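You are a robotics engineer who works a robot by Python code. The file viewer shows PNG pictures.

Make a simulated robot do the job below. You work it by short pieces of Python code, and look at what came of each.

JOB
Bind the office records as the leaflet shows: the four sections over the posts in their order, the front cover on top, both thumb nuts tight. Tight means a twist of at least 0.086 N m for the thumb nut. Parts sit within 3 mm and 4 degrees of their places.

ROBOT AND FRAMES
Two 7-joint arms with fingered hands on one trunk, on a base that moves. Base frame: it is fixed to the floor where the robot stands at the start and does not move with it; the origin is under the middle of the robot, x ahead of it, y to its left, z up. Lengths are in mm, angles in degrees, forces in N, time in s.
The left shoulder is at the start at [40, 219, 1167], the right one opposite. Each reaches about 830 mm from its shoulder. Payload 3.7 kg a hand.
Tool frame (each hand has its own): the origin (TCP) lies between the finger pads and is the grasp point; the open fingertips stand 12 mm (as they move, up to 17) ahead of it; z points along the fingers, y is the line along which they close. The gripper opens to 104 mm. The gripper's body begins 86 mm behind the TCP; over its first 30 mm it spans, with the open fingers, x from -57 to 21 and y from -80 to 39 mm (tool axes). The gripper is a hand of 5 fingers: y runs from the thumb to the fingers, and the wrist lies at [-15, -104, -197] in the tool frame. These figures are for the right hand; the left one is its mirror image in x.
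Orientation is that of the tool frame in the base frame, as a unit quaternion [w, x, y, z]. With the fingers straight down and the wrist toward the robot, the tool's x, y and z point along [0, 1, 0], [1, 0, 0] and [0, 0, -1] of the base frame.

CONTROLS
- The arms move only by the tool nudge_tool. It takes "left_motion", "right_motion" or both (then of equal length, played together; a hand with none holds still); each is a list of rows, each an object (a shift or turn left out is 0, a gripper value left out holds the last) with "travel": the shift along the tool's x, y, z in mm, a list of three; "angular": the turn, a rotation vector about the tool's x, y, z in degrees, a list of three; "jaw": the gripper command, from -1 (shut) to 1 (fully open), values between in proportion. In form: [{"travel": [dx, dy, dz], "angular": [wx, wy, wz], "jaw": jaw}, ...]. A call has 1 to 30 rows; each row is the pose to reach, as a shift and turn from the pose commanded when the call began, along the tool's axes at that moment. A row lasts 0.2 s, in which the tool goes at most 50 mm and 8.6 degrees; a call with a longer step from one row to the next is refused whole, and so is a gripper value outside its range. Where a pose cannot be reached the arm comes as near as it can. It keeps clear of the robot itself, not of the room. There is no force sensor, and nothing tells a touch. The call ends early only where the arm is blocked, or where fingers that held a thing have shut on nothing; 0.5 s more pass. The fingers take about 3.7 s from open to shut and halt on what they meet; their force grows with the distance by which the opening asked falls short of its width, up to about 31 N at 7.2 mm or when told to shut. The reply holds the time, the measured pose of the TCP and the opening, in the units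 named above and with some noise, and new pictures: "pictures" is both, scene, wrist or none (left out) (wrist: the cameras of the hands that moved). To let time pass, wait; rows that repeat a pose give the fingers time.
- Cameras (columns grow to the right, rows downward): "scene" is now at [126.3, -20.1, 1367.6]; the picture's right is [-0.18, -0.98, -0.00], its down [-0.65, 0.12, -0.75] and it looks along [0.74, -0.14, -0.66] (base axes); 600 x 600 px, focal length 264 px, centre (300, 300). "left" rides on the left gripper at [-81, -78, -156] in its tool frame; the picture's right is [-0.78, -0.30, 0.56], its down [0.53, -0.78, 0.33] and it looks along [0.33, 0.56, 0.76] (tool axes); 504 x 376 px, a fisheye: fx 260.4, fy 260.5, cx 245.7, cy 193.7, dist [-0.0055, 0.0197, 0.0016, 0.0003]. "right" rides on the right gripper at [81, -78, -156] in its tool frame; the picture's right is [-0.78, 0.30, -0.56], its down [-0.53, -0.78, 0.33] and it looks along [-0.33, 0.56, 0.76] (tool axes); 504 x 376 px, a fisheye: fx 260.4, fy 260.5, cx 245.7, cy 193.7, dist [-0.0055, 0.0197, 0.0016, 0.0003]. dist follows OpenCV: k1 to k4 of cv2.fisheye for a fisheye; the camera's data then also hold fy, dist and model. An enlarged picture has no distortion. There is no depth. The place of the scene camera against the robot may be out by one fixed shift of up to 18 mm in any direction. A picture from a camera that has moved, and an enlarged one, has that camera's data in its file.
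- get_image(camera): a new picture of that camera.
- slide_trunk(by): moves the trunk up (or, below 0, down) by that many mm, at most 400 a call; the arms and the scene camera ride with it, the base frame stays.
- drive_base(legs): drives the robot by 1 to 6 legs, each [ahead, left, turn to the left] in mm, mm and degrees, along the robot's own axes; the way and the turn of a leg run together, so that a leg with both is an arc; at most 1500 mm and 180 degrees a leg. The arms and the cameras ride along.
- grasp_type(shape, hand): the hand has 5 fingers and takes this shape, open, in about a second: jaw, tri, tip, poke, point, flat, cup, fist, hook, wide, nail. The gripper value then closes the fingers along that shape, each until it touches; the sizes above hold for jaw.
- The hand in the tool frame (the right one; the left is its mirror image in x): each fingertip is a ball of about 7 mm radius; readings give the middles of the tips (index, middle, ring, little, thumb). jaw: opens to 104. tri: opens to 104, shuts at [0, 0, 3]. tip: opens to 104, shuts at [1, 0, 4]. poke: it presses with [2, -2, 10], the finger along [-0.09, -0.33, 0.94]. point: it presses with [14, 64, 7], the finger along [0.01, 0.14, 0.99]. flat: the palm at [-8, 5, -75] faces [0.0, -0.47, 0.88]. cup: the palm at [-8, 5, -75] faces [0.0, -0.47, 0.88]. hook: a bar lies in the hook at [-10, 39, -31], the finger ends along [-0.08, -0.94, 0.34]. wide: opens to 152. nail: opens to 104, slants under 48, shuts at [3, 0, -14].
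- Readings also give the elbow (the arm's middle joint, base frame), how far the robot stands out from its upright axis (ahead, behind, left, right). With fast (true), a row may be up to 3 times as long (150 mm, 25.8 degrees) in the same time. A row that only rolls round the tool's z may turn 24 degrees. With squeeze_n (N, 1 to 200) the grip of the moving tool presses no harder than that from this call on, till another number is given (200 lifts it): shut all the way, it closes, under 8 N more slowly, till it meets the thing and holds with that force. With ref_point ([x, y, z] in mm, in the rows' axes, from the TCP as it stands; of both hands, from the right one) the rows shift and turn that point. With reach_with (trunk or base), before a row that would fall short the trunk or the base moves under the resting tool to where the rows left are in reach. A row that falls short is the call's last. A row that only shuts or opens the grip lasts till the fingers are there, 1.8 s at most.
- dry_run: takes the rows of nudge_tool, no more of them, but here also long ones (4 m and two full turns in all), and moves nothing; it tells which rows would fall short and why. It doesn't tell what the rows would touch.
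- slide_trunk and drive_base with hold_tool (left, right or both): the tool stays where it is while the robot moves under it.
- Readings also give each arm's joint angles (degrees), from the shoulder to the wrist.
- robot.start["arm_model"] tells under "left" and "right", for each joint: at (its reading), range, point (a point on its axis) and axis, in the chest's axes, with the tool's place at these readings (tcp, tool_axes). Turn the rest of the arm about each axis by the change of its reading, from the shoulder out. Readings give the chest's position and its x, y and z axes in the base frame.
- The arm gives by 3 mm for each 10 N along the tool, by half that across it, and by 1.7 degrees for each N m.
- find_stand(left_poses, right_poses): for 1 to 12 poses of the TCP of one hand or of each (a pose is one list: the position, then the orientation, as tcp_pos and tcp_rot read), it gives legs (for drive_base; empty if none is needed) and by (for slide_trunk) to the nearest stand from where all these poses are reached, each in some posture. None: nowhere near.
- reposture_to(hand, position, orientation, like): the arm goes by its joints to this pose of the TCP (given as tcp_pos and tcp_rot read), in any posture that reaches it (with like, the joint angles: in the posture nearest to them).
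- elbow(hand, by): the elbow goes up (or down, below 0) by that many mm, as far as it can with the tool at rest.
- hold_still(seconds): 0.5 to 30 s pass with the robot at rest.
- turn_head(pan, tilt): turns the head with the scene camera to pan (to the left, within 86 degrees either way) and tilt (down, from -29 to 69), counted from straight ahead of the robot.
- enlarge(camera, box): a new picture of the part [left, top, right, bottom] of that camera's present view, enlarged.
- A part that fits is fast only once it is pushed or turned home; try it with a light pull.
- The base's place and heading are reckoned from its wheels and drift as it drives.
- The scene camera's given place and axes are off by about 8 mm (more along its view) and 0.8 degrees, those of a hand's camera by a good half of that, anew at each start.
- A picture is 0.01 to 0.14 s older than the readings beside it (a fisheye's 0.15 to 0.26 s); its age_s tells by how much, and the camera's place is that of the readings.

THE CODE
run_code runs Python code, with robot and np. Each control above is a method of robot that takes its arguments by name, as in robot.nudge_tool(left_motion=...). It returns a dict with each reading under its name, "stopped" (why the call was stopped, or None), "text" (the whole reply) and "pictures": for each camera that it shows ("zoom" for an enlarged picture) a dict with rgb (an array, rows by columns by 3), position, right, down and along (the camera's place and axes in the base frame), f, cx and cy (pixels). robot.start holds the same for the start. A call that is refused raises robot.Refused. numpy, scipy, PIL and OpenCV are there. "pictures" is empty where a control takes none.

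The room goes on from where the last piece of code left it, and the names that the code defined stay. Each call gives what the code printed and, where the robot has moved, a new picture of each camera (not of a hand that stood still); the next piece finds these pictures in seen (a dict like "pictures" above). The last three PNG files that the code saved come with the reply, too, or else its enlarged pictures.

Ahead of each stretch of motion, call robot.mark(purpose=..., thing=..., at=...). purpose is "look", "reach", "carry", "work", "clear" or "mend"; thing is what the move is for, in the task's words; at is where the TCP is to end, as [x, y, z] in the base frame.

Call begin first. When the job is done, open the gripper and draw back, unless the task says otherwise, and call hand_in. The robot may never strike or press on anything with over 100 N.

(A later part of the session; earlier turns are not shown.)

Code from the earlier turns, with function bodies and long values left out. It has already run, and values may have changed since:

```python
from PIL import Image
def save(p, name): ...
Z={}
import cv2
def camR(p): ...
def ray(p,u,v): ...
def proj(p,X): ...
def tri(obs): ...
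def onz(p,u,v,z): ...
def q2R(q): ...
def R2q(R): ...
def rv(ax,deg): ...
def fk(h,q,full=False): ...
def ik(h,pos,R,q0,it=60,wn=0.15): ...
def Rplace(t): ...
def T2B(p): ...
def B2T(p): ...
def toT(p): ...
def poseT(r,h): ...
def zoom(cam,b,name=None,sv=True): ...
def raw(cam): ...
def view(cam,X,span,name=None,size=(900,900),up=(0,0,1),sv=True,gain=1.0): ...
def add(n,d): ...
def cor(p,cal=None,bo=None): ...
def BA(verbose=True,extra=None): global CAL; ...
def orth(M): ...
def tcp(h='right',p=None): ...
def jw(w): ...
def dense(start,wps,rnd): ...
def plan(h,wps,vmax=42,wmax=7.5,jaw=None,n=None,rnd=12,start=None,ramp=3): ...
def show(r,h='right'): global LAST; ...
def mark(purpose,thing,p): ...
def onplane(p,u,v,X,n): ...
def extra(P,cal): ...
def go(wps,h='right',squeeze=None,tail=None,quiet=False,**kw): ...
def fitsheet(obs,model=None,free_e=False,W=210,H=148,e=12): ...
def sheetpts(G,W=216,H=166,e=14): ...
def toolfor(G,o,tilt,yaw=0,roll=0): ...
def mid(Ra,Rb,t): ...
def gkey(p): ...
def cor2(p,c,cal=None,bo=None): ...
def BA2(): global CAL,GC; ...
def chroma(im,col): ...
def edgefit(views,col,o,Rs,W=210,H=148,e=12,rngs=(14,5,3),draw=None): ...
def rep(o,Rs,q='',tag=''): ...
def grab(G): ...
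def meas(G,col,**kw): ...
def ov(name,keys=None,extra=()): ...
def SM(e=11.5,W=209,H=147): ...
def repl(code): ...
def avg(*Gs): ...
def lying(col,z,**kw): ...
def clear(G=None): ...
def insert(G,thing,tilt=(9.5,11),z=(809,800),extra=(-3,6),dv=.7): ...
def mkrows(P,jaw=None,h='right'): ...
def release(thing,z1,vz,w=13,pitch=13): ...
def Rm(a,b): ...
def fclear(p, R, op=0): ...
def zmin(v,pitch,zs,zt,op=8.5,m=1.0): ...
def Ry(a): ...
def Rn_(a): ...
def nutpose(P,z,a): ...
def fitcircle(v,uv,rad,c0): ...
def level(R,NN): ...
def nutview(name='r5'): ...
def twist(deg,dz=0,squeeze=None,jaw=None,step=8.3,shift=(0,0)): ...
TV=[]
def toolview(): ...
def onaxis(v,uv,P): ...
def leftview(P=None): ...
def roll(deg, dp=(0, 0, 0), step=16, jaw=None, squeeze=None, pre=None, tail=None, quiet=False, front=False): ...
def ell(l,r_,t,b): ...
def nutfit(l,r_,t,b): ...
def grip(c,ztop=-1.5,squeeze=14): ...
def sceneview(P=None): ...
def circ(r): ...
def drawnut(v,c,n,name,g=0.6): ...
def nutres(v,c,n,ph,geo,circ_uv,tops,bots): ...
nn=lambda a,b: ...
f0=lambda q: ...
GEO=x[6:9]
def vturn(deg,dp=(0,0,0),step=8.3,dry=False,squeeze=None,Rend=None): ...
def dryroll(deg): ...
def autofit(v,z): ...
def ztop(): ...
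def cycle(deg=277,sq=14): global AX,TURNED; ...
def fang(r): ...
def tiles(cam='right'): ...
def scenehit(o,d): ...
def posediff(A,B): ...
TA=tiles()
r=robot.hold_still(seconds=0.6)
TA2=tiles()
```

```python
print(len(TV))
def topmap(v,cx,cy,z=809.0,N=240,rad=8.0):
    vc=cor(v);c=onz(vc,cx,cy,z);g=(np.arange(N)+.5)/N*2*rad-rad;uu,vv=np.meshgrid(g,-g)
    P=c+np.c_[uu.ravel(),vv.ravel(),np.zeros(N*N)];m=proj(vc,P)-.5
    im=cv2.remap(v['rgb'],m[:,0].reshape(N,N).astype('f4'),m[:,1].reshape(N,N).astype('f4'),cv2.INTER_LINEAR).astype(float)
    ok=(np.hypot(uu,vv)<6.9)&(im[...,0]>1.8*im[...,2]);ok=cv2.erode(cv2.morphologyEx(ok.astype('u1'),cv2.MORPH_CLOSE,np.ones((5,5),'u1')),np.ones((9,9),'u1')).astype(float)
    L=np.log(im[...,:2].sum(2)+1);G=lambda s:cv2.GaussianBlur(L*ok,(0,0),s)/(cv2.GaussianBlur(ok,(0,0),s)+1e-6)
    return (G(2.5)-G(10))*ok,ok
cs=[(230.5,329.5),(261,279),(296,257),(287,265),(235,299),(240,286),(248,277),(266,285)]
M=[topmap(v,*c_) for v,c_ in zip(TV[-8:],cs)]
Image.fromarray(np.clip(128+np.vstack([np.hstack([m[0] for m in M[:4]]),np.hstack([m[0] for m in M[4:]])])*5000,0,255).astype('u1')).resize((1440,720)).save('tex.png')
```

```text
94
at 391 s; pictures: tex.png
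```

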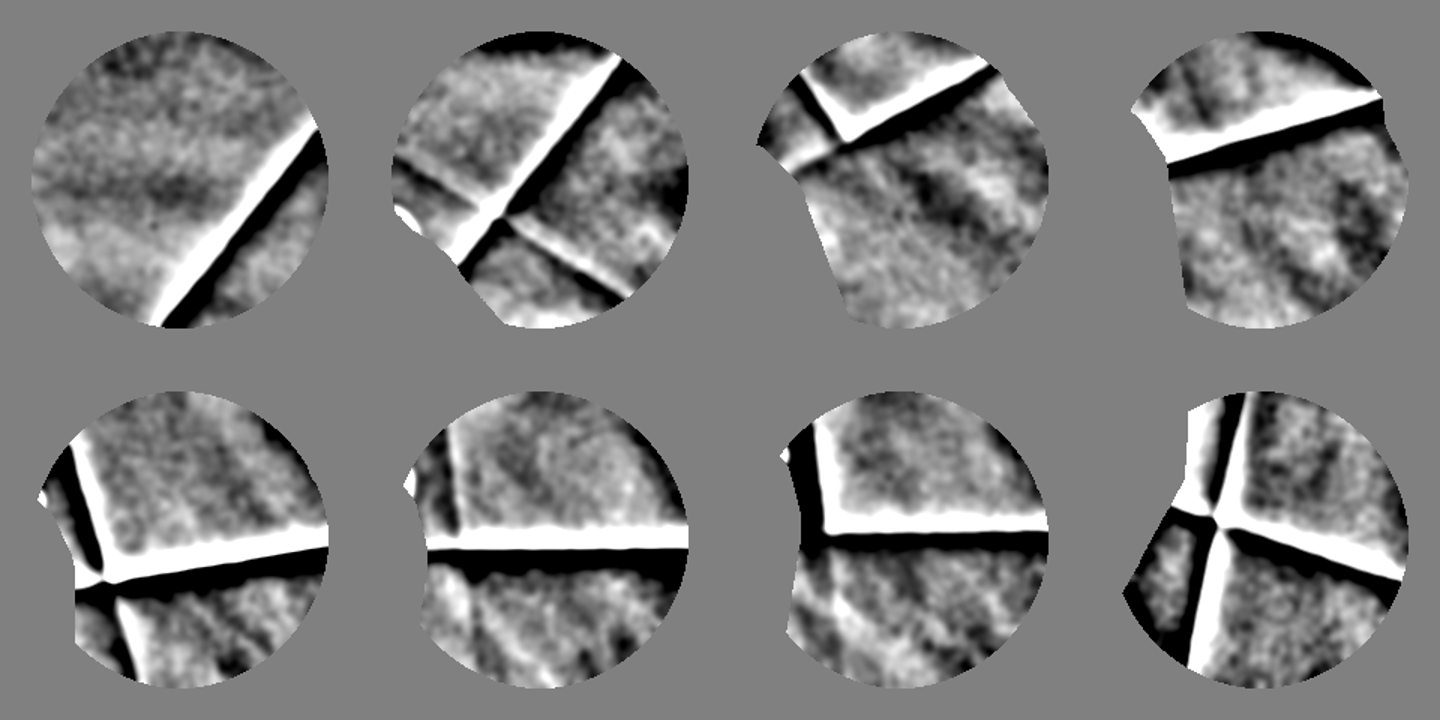

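```python
from scipy.ndimage import map_coordinates, gaussian_filter
from scipy.optimize import minimize
def phasefit(v,cx,cy,z=809.2,draw=None):
    vc=cor(v);c0=onz(vc,cx,cy,z);im=np.sqrt(v['rgb'].astype(float))
    g=[(gaussian_filter(im[...,k],1.3,order=(0,1)),gaussian_filter(im[...,k],1.3,order=(1,0))) for k in range(3)]
    az=np.arctan2(*(vc['position']-c0)[1::-1])
    def curve(c,t,rr,h): return proj(vc,c+np.c_[rr*np.cos(t),rr*np.sin(t),-h*np.ones_like(t)])
    def edge(q):
        tn=np.gradient(q,axis=0);tn/=np.linalg.norm(tn,axis=1)[:,None];co=[q[:,1]-.5,q[:,0]-.5]
        e=np.sqrt(sum((map_coordinates(gx,co,order=1)*tn[:,1]-map_coordinates(gy,co,order=1)*tn[:,0])**2 for gx,gy in g));return np.minimum(e,0.8).mean()
    t0=np.linspace(0,2*np.pi,360);t1=az+np.radians(np.linspace(-60,14,220))
    def curves(x):
        c=c0+[x[0],x[1],0];tri_=np.abs(((np.degrees(t1)-x[2]+7.5)%15)-7.5)/7.5;rr=GEO[0]-0.4*tri_
        return curve(c,t0,7.4,0),curve(c,t1,rr,GEO[1]),curve(c,t1,rr,GEO[2])
    def f(x):
        a,b,d=curves(x);return -(2*edge(a)+edge(b)+edge(d))
    best=min((minimize(f,[0,0,ph],method='Nelder-Mead',options={'initial_simplex':np.array([0,0,ph])+np.array([[0,0,0],[.1,0,0],[0,.1,0],[0,0,1.5]]),'xatol':.01,'fatol':1e-5}) for ph in np.arange(0,15,2.5)),key=lambda s:s.fun)
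    out=(255*(v['rgb']/255.)**.6).astype('u1').copy()
    for q in curves(best.x):
        for u in q[::4]: cv2.circle(out,(int(u[0]),int(u[1])),1,(255,0,255),-1)
    print('phase %.1f'%(best.x[2]%15),'centre px',proj(vc,(c0+[best.x[0],best.x[1],0])[None])[0],round(best.fun,2));return out[120:560,50:470]
O=[phasefit(v,*c_) for v,c_ in zip(TV[-8:],cs)]
Image.fromarray(np.vstack([np.hstack(O[:4]),np.hstack(O[4:])])).save('ph.png')
```

```text
phase 12.4 centre px [230.  327.3] -2.71
phase 12.4 centre px [261.1 277.1] -2.43
phase 10.7 centre px [295.7 255.7] -2.34
phase 13.0 centre px [287.5 262.7] -2.28
phase 10.4 centre px [236.7 298.2] -2.34
phase 10.1 centre px [239.7 284.5] -2.46
phase 11.3 centre px [245.6 275.9] -2.4
phase 13.5 centre px [267.3 281.9] -2.32
at 391 s; pictures: ph.png
```

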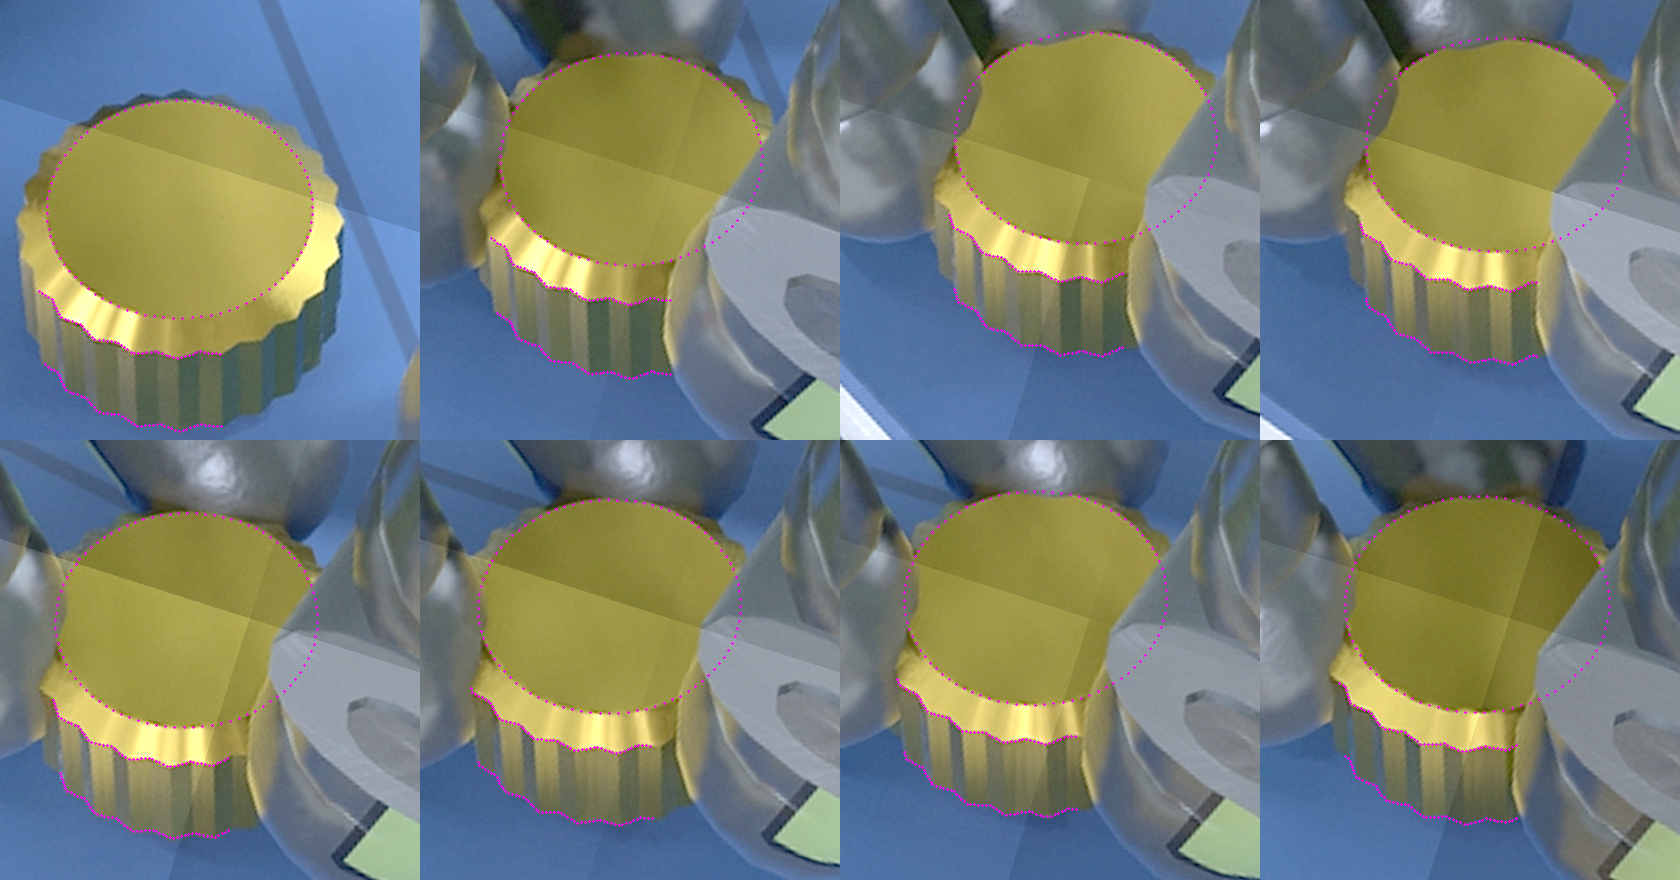

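```python
mark('clear','near thumb nut',[683,199,808])
r=robot.nudge_tool(right_motion=[{'jaw':jw(32)}]);show(r)
TB=tiles();toolview();x=posediff(TA2,TB)
```

```text
t 392.8 stopped None | tcp [681.9 196.9 806.4] grip 27.8 chest z 1166.9
 x [ 0.638  0.77  -0.   ] y [ 0.77  -0.638 -0.004] z [-0.004  0.002 -1.   ]
 tips [[5.6, 18.7, 1.4], [-11.0, 17.5, 3.0], [-28.3, 19.3, 0.2], [-42.2, 20.4, -12.2], [-0.1, -15.4, 1.2]] 
 q [64.6, 41.6, -92.1, 114.6, 33.7, -101.2, 122.5] elbow [ 540.7  -33.5 1060.5]
["right joints allow a turn about the tool's z of: [60.0, -90.0]"]
shift [-3.322 -1.282 -1.669] turn [-0.063  0.475 -0.1  ] med res 0.01 {np.str_('rack'): 24, np.str_('cover'): 29, np.str_('far'): 7, np.str_('table'): 40, np.str_('leaf'): 48, np.str_('floor'): 59}
readings [-2.15  -1.426 -0.758] [-0.241  0.271 -0.118]
at 393 s; pictures: scene, right, tv.png
```

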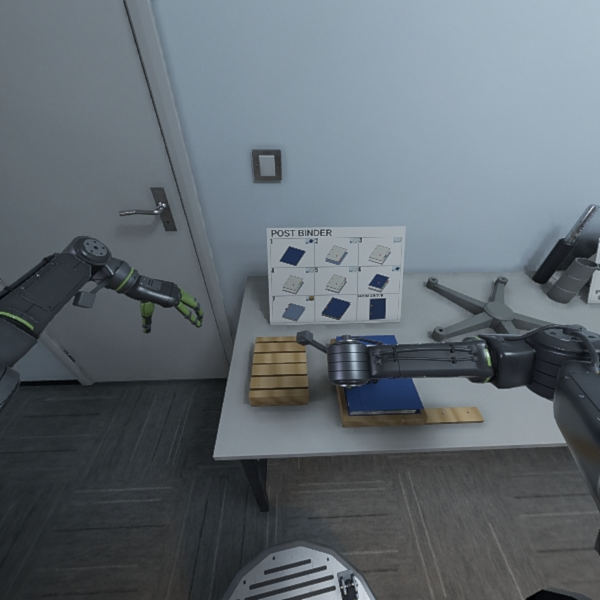

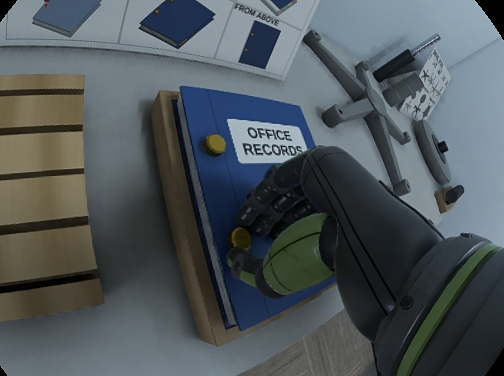

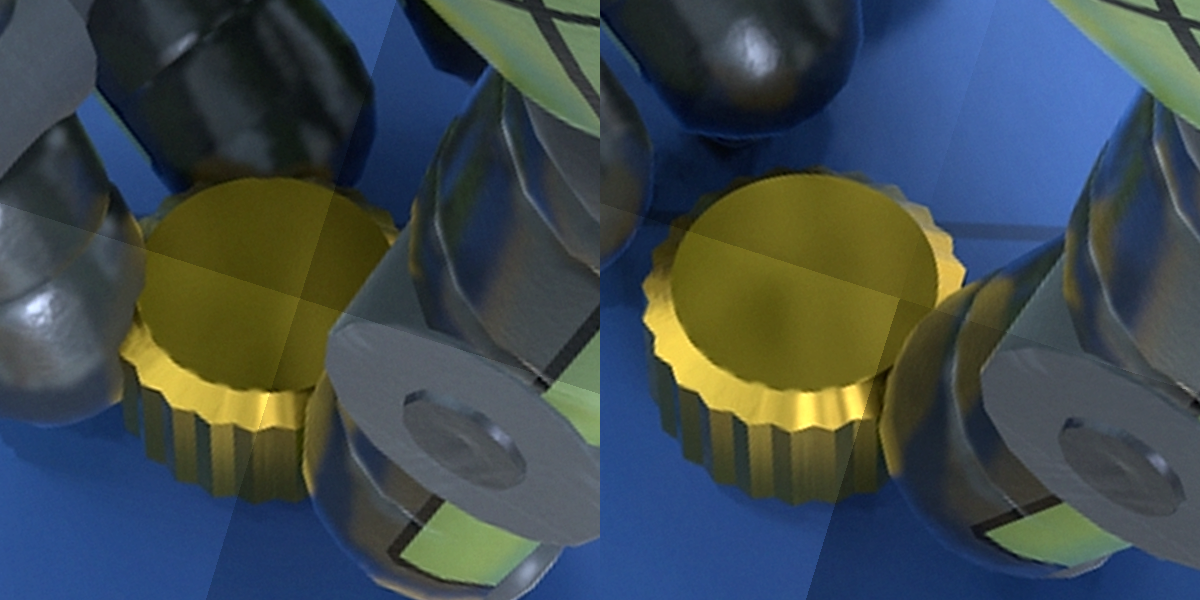

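```python
p,R=tcp()
end=np.array([600,-40,920.])
mark('clear','near thumb nut',end)
wps=[(p+[1,1,35],R),(np.array([660,130,885]),Ry(-25)),(end,Ry(0))]
rows=plan('right',wps,vmax=38,wmax=8,rnd=14,jaw=jw(50),ramp=4);print(len(rows));clear()
d=robot.dry_run(right_motion=rows)['text'];print(d);assert d.startswith('every')
r=robot.nudge_tool(right_motion=rows);show(r)
v=view('scene',[720,130,780],330,'fs',gain=1.3,size=(1000,900))
v=view('left',[735,205,780],200,'lb',gain=1.6,size=(1400,700))
v=view('right',[700,100,780],330,'fr',gain=1.4,size=(1100,800))
```

```text
11
['stack 8', 'stack 26', 'p1 43', 'stack 66', 'stack 80', 'stack 87', 'stack 94', 'stack 103', 'stack 115', 'stack 125', 'stack 131']
every row is in reach
right fingertips at the last pose, as now bent (base frame): [[527.0, -329.0, 917.0], [517.0, -342.0, 916.0], [511.0, -357.0, 919.0], [506.0, -372.0, 931.0], [493.0, -317.0, 917.0]]
t 396.1 stopped None | tcp [600.3 -43.7 918.4] grip 51.2 chest z 1167.7
 x [ 0.008  1.    -0.005] y [ 1.    -0.008  0.008] z [ 0.008 -0.005 -1.   ]
 tips [[6.6, 31.7, 3.9], [-11.0, 32.1, 3.8], [-27.3, 33.4, -0.2], [-41.9, 34.8, -12.0], [0.0, -32.3, 3.1]] 
 q [72.4, 110.7, -89.0, 133.1, 56.4, -44.7, 46.3] elbow [ 242.8 -185.6 1197.8]
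["right joints allow a turn about the tool's z of: [120.0, -210.0]"]
at 396 s; pictures: scene, right, fs.png, lb.png, fr.png
```

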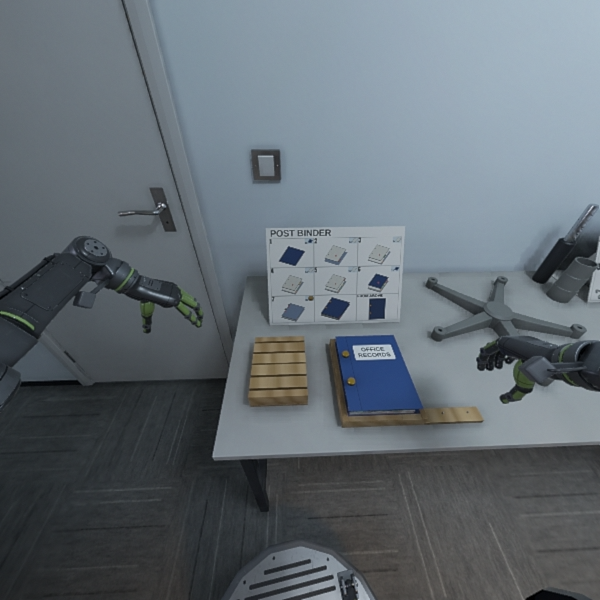

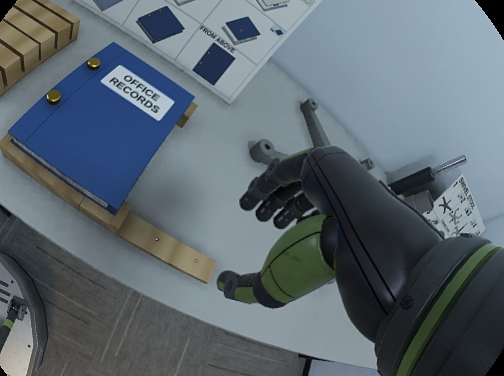

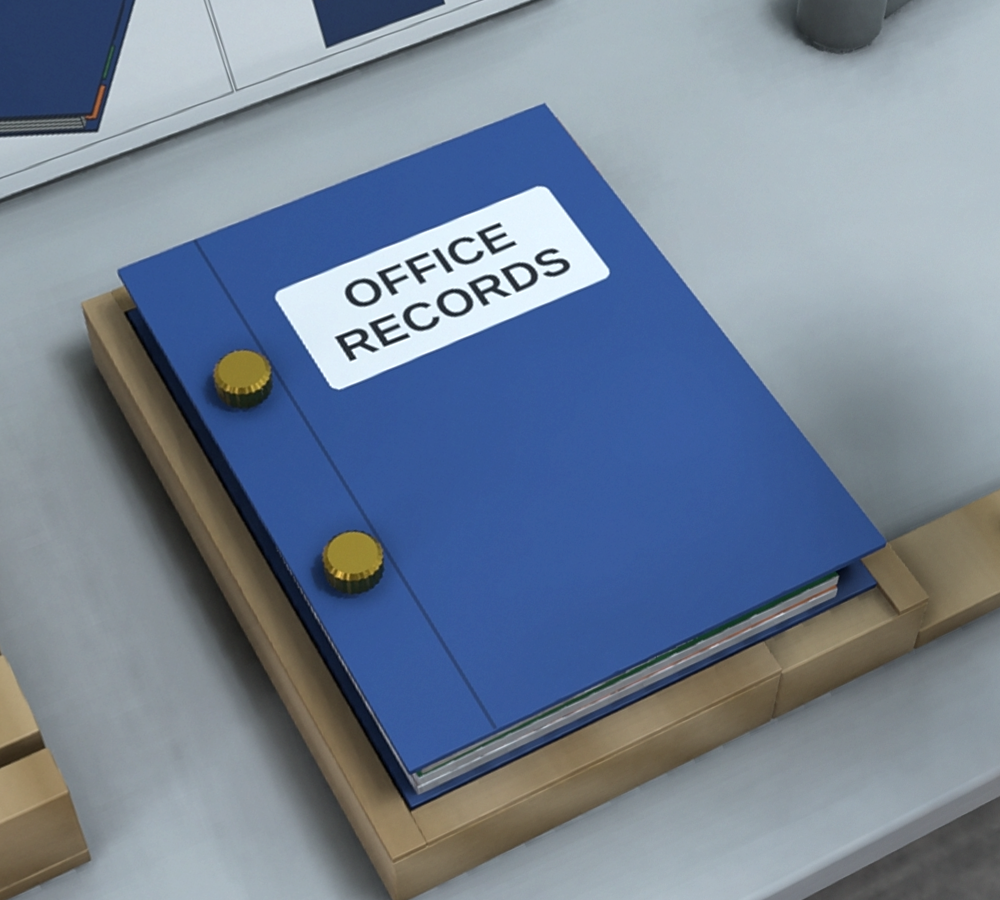

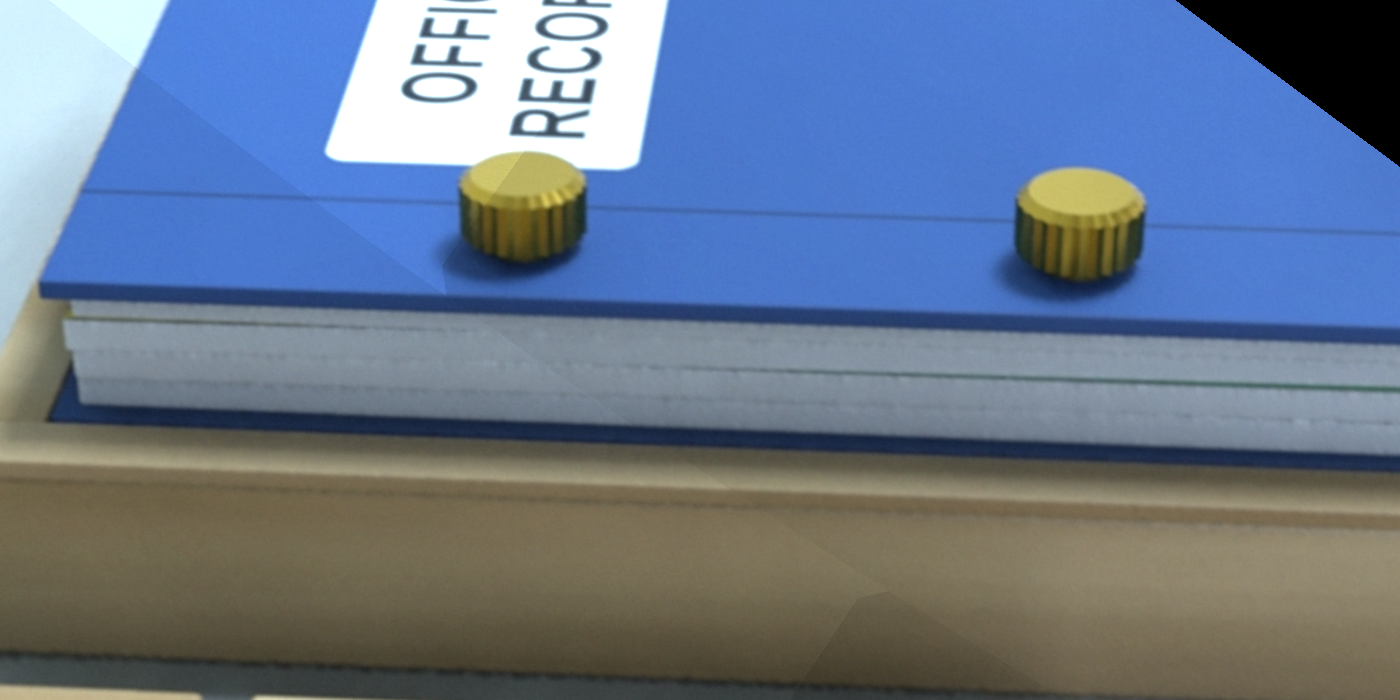

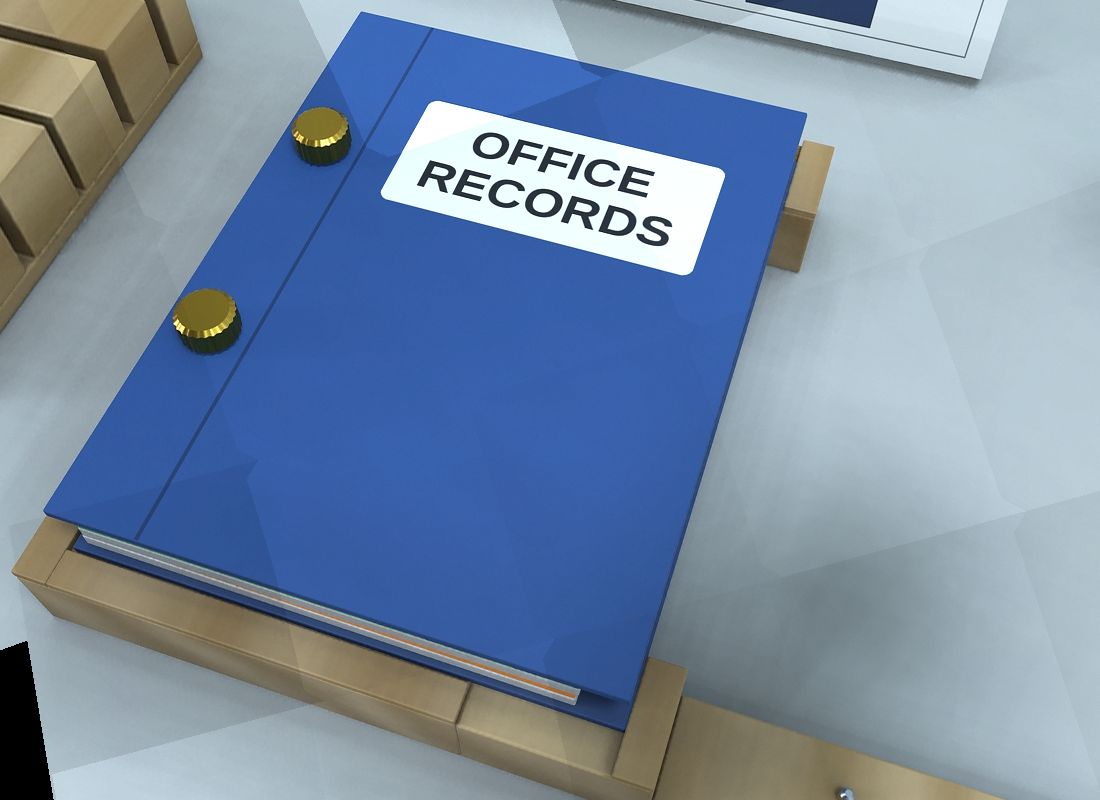

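```python
vs=cor(Z['fs'])
F=np.array([onz(vs,*q,797) for q in [(413,769),(886,543),(118,270),(545,104)]]);print(F)
for z in (778,779.5,781): print(z,np.array([onz(vs,*q,z) for q in [(412,806),(877,586),(126,311)]])[:,:2]-F[:3,:2])
cs=[(279,288.5),(246,262),None,(250.5,278),(249,284),(270,270),(212,289),(243,255),(248,277),None,(290,303)]
O=[phasefit(v,*c_) for v,c_ in zip(TV[-20:-9],cs) if c_]
O+=[O[-1]*0]
Image.fromarray(np.vstack([np.hstack(O[:5]),np.hstack(O[5:])])).save('ph.png')
v=view('scene',[985,190,880],470,'leaf',gain=1.2,size=(1300,1000))
```

```text
[[613.6 213.2 797. ]
 [613.4  49.4 797. ]
 [828.4 214.3 797. ]
 [828.3  49.3 797. ]]
778 [[-1.5  1.7]
 [-2.9  2.1]
 [-2.1  0.7]]
779.5 [[-2.2  2. ]
 [-3.6  2.8]
 [-3.3  1. ]]
781 [[-2.9  2.3]
 [-4.3  3.5]
 [-4.6  1.3]]
phase 4.2 centre px [278.3 286.9] -2.68
phase 4.7 centre px [244.8 258.9] -2.39
phase 3.7 centre px [250.4 276.4] -2.77
phase 3.8 centre px [248.9 281.8] -2.27
phase 10.8 centre px [270.2 268.3] -2.46
phase 14.7 centre px [212.9 287.5] -2.05
phase 8.5 centre px [243.5 252.6] -2.25
phase 13.7 centre px [245.9 273.8] -2.49
phase 13.6 centre px [289.9 301.6] -2.62
at 396 s; pictures: leaf.png
```

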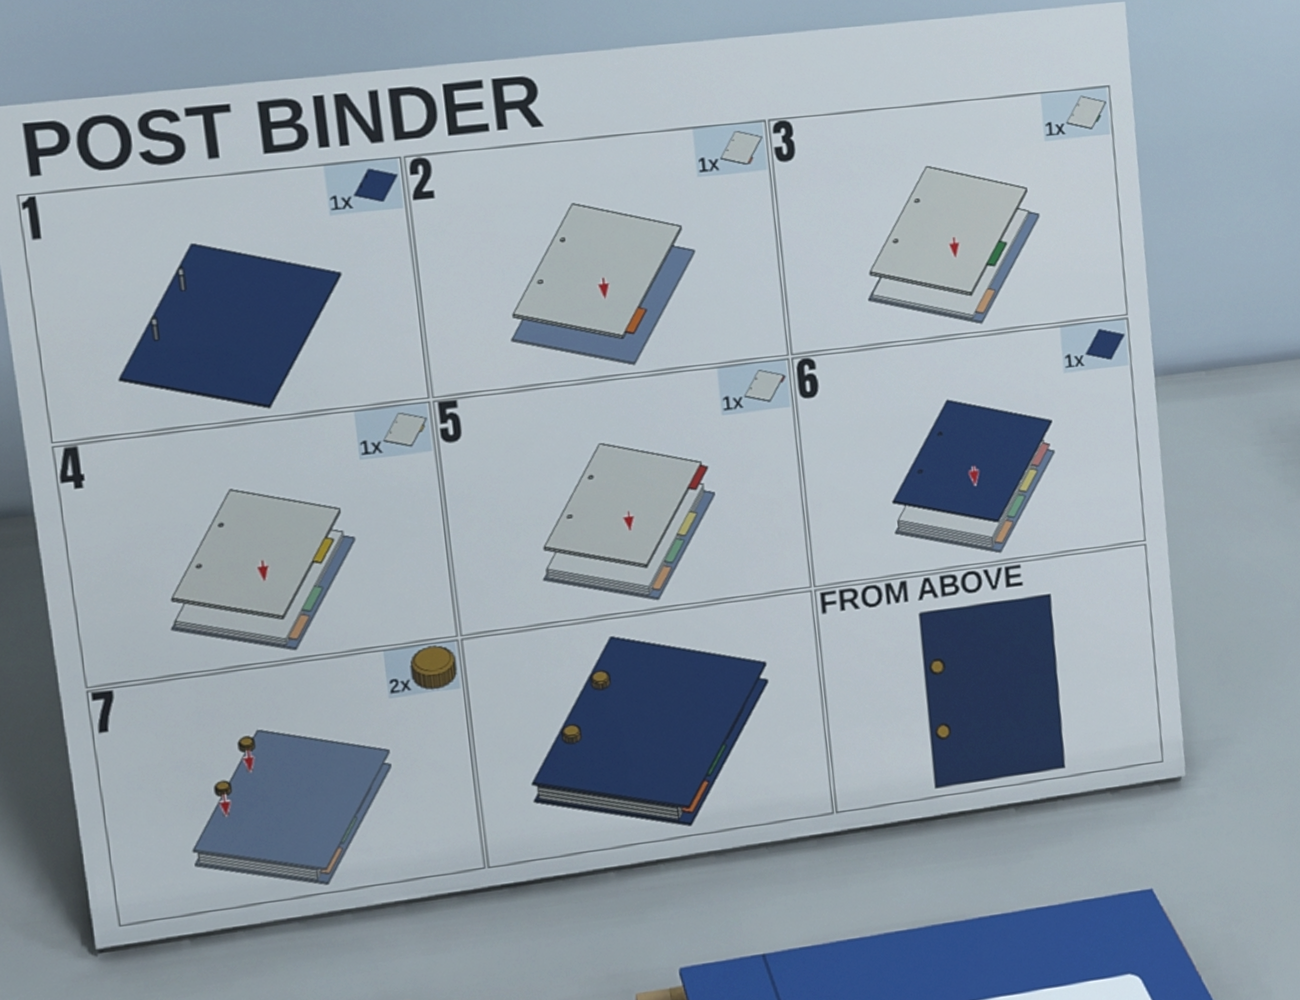

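Request:
hand_in()

```text
Handed in.
```

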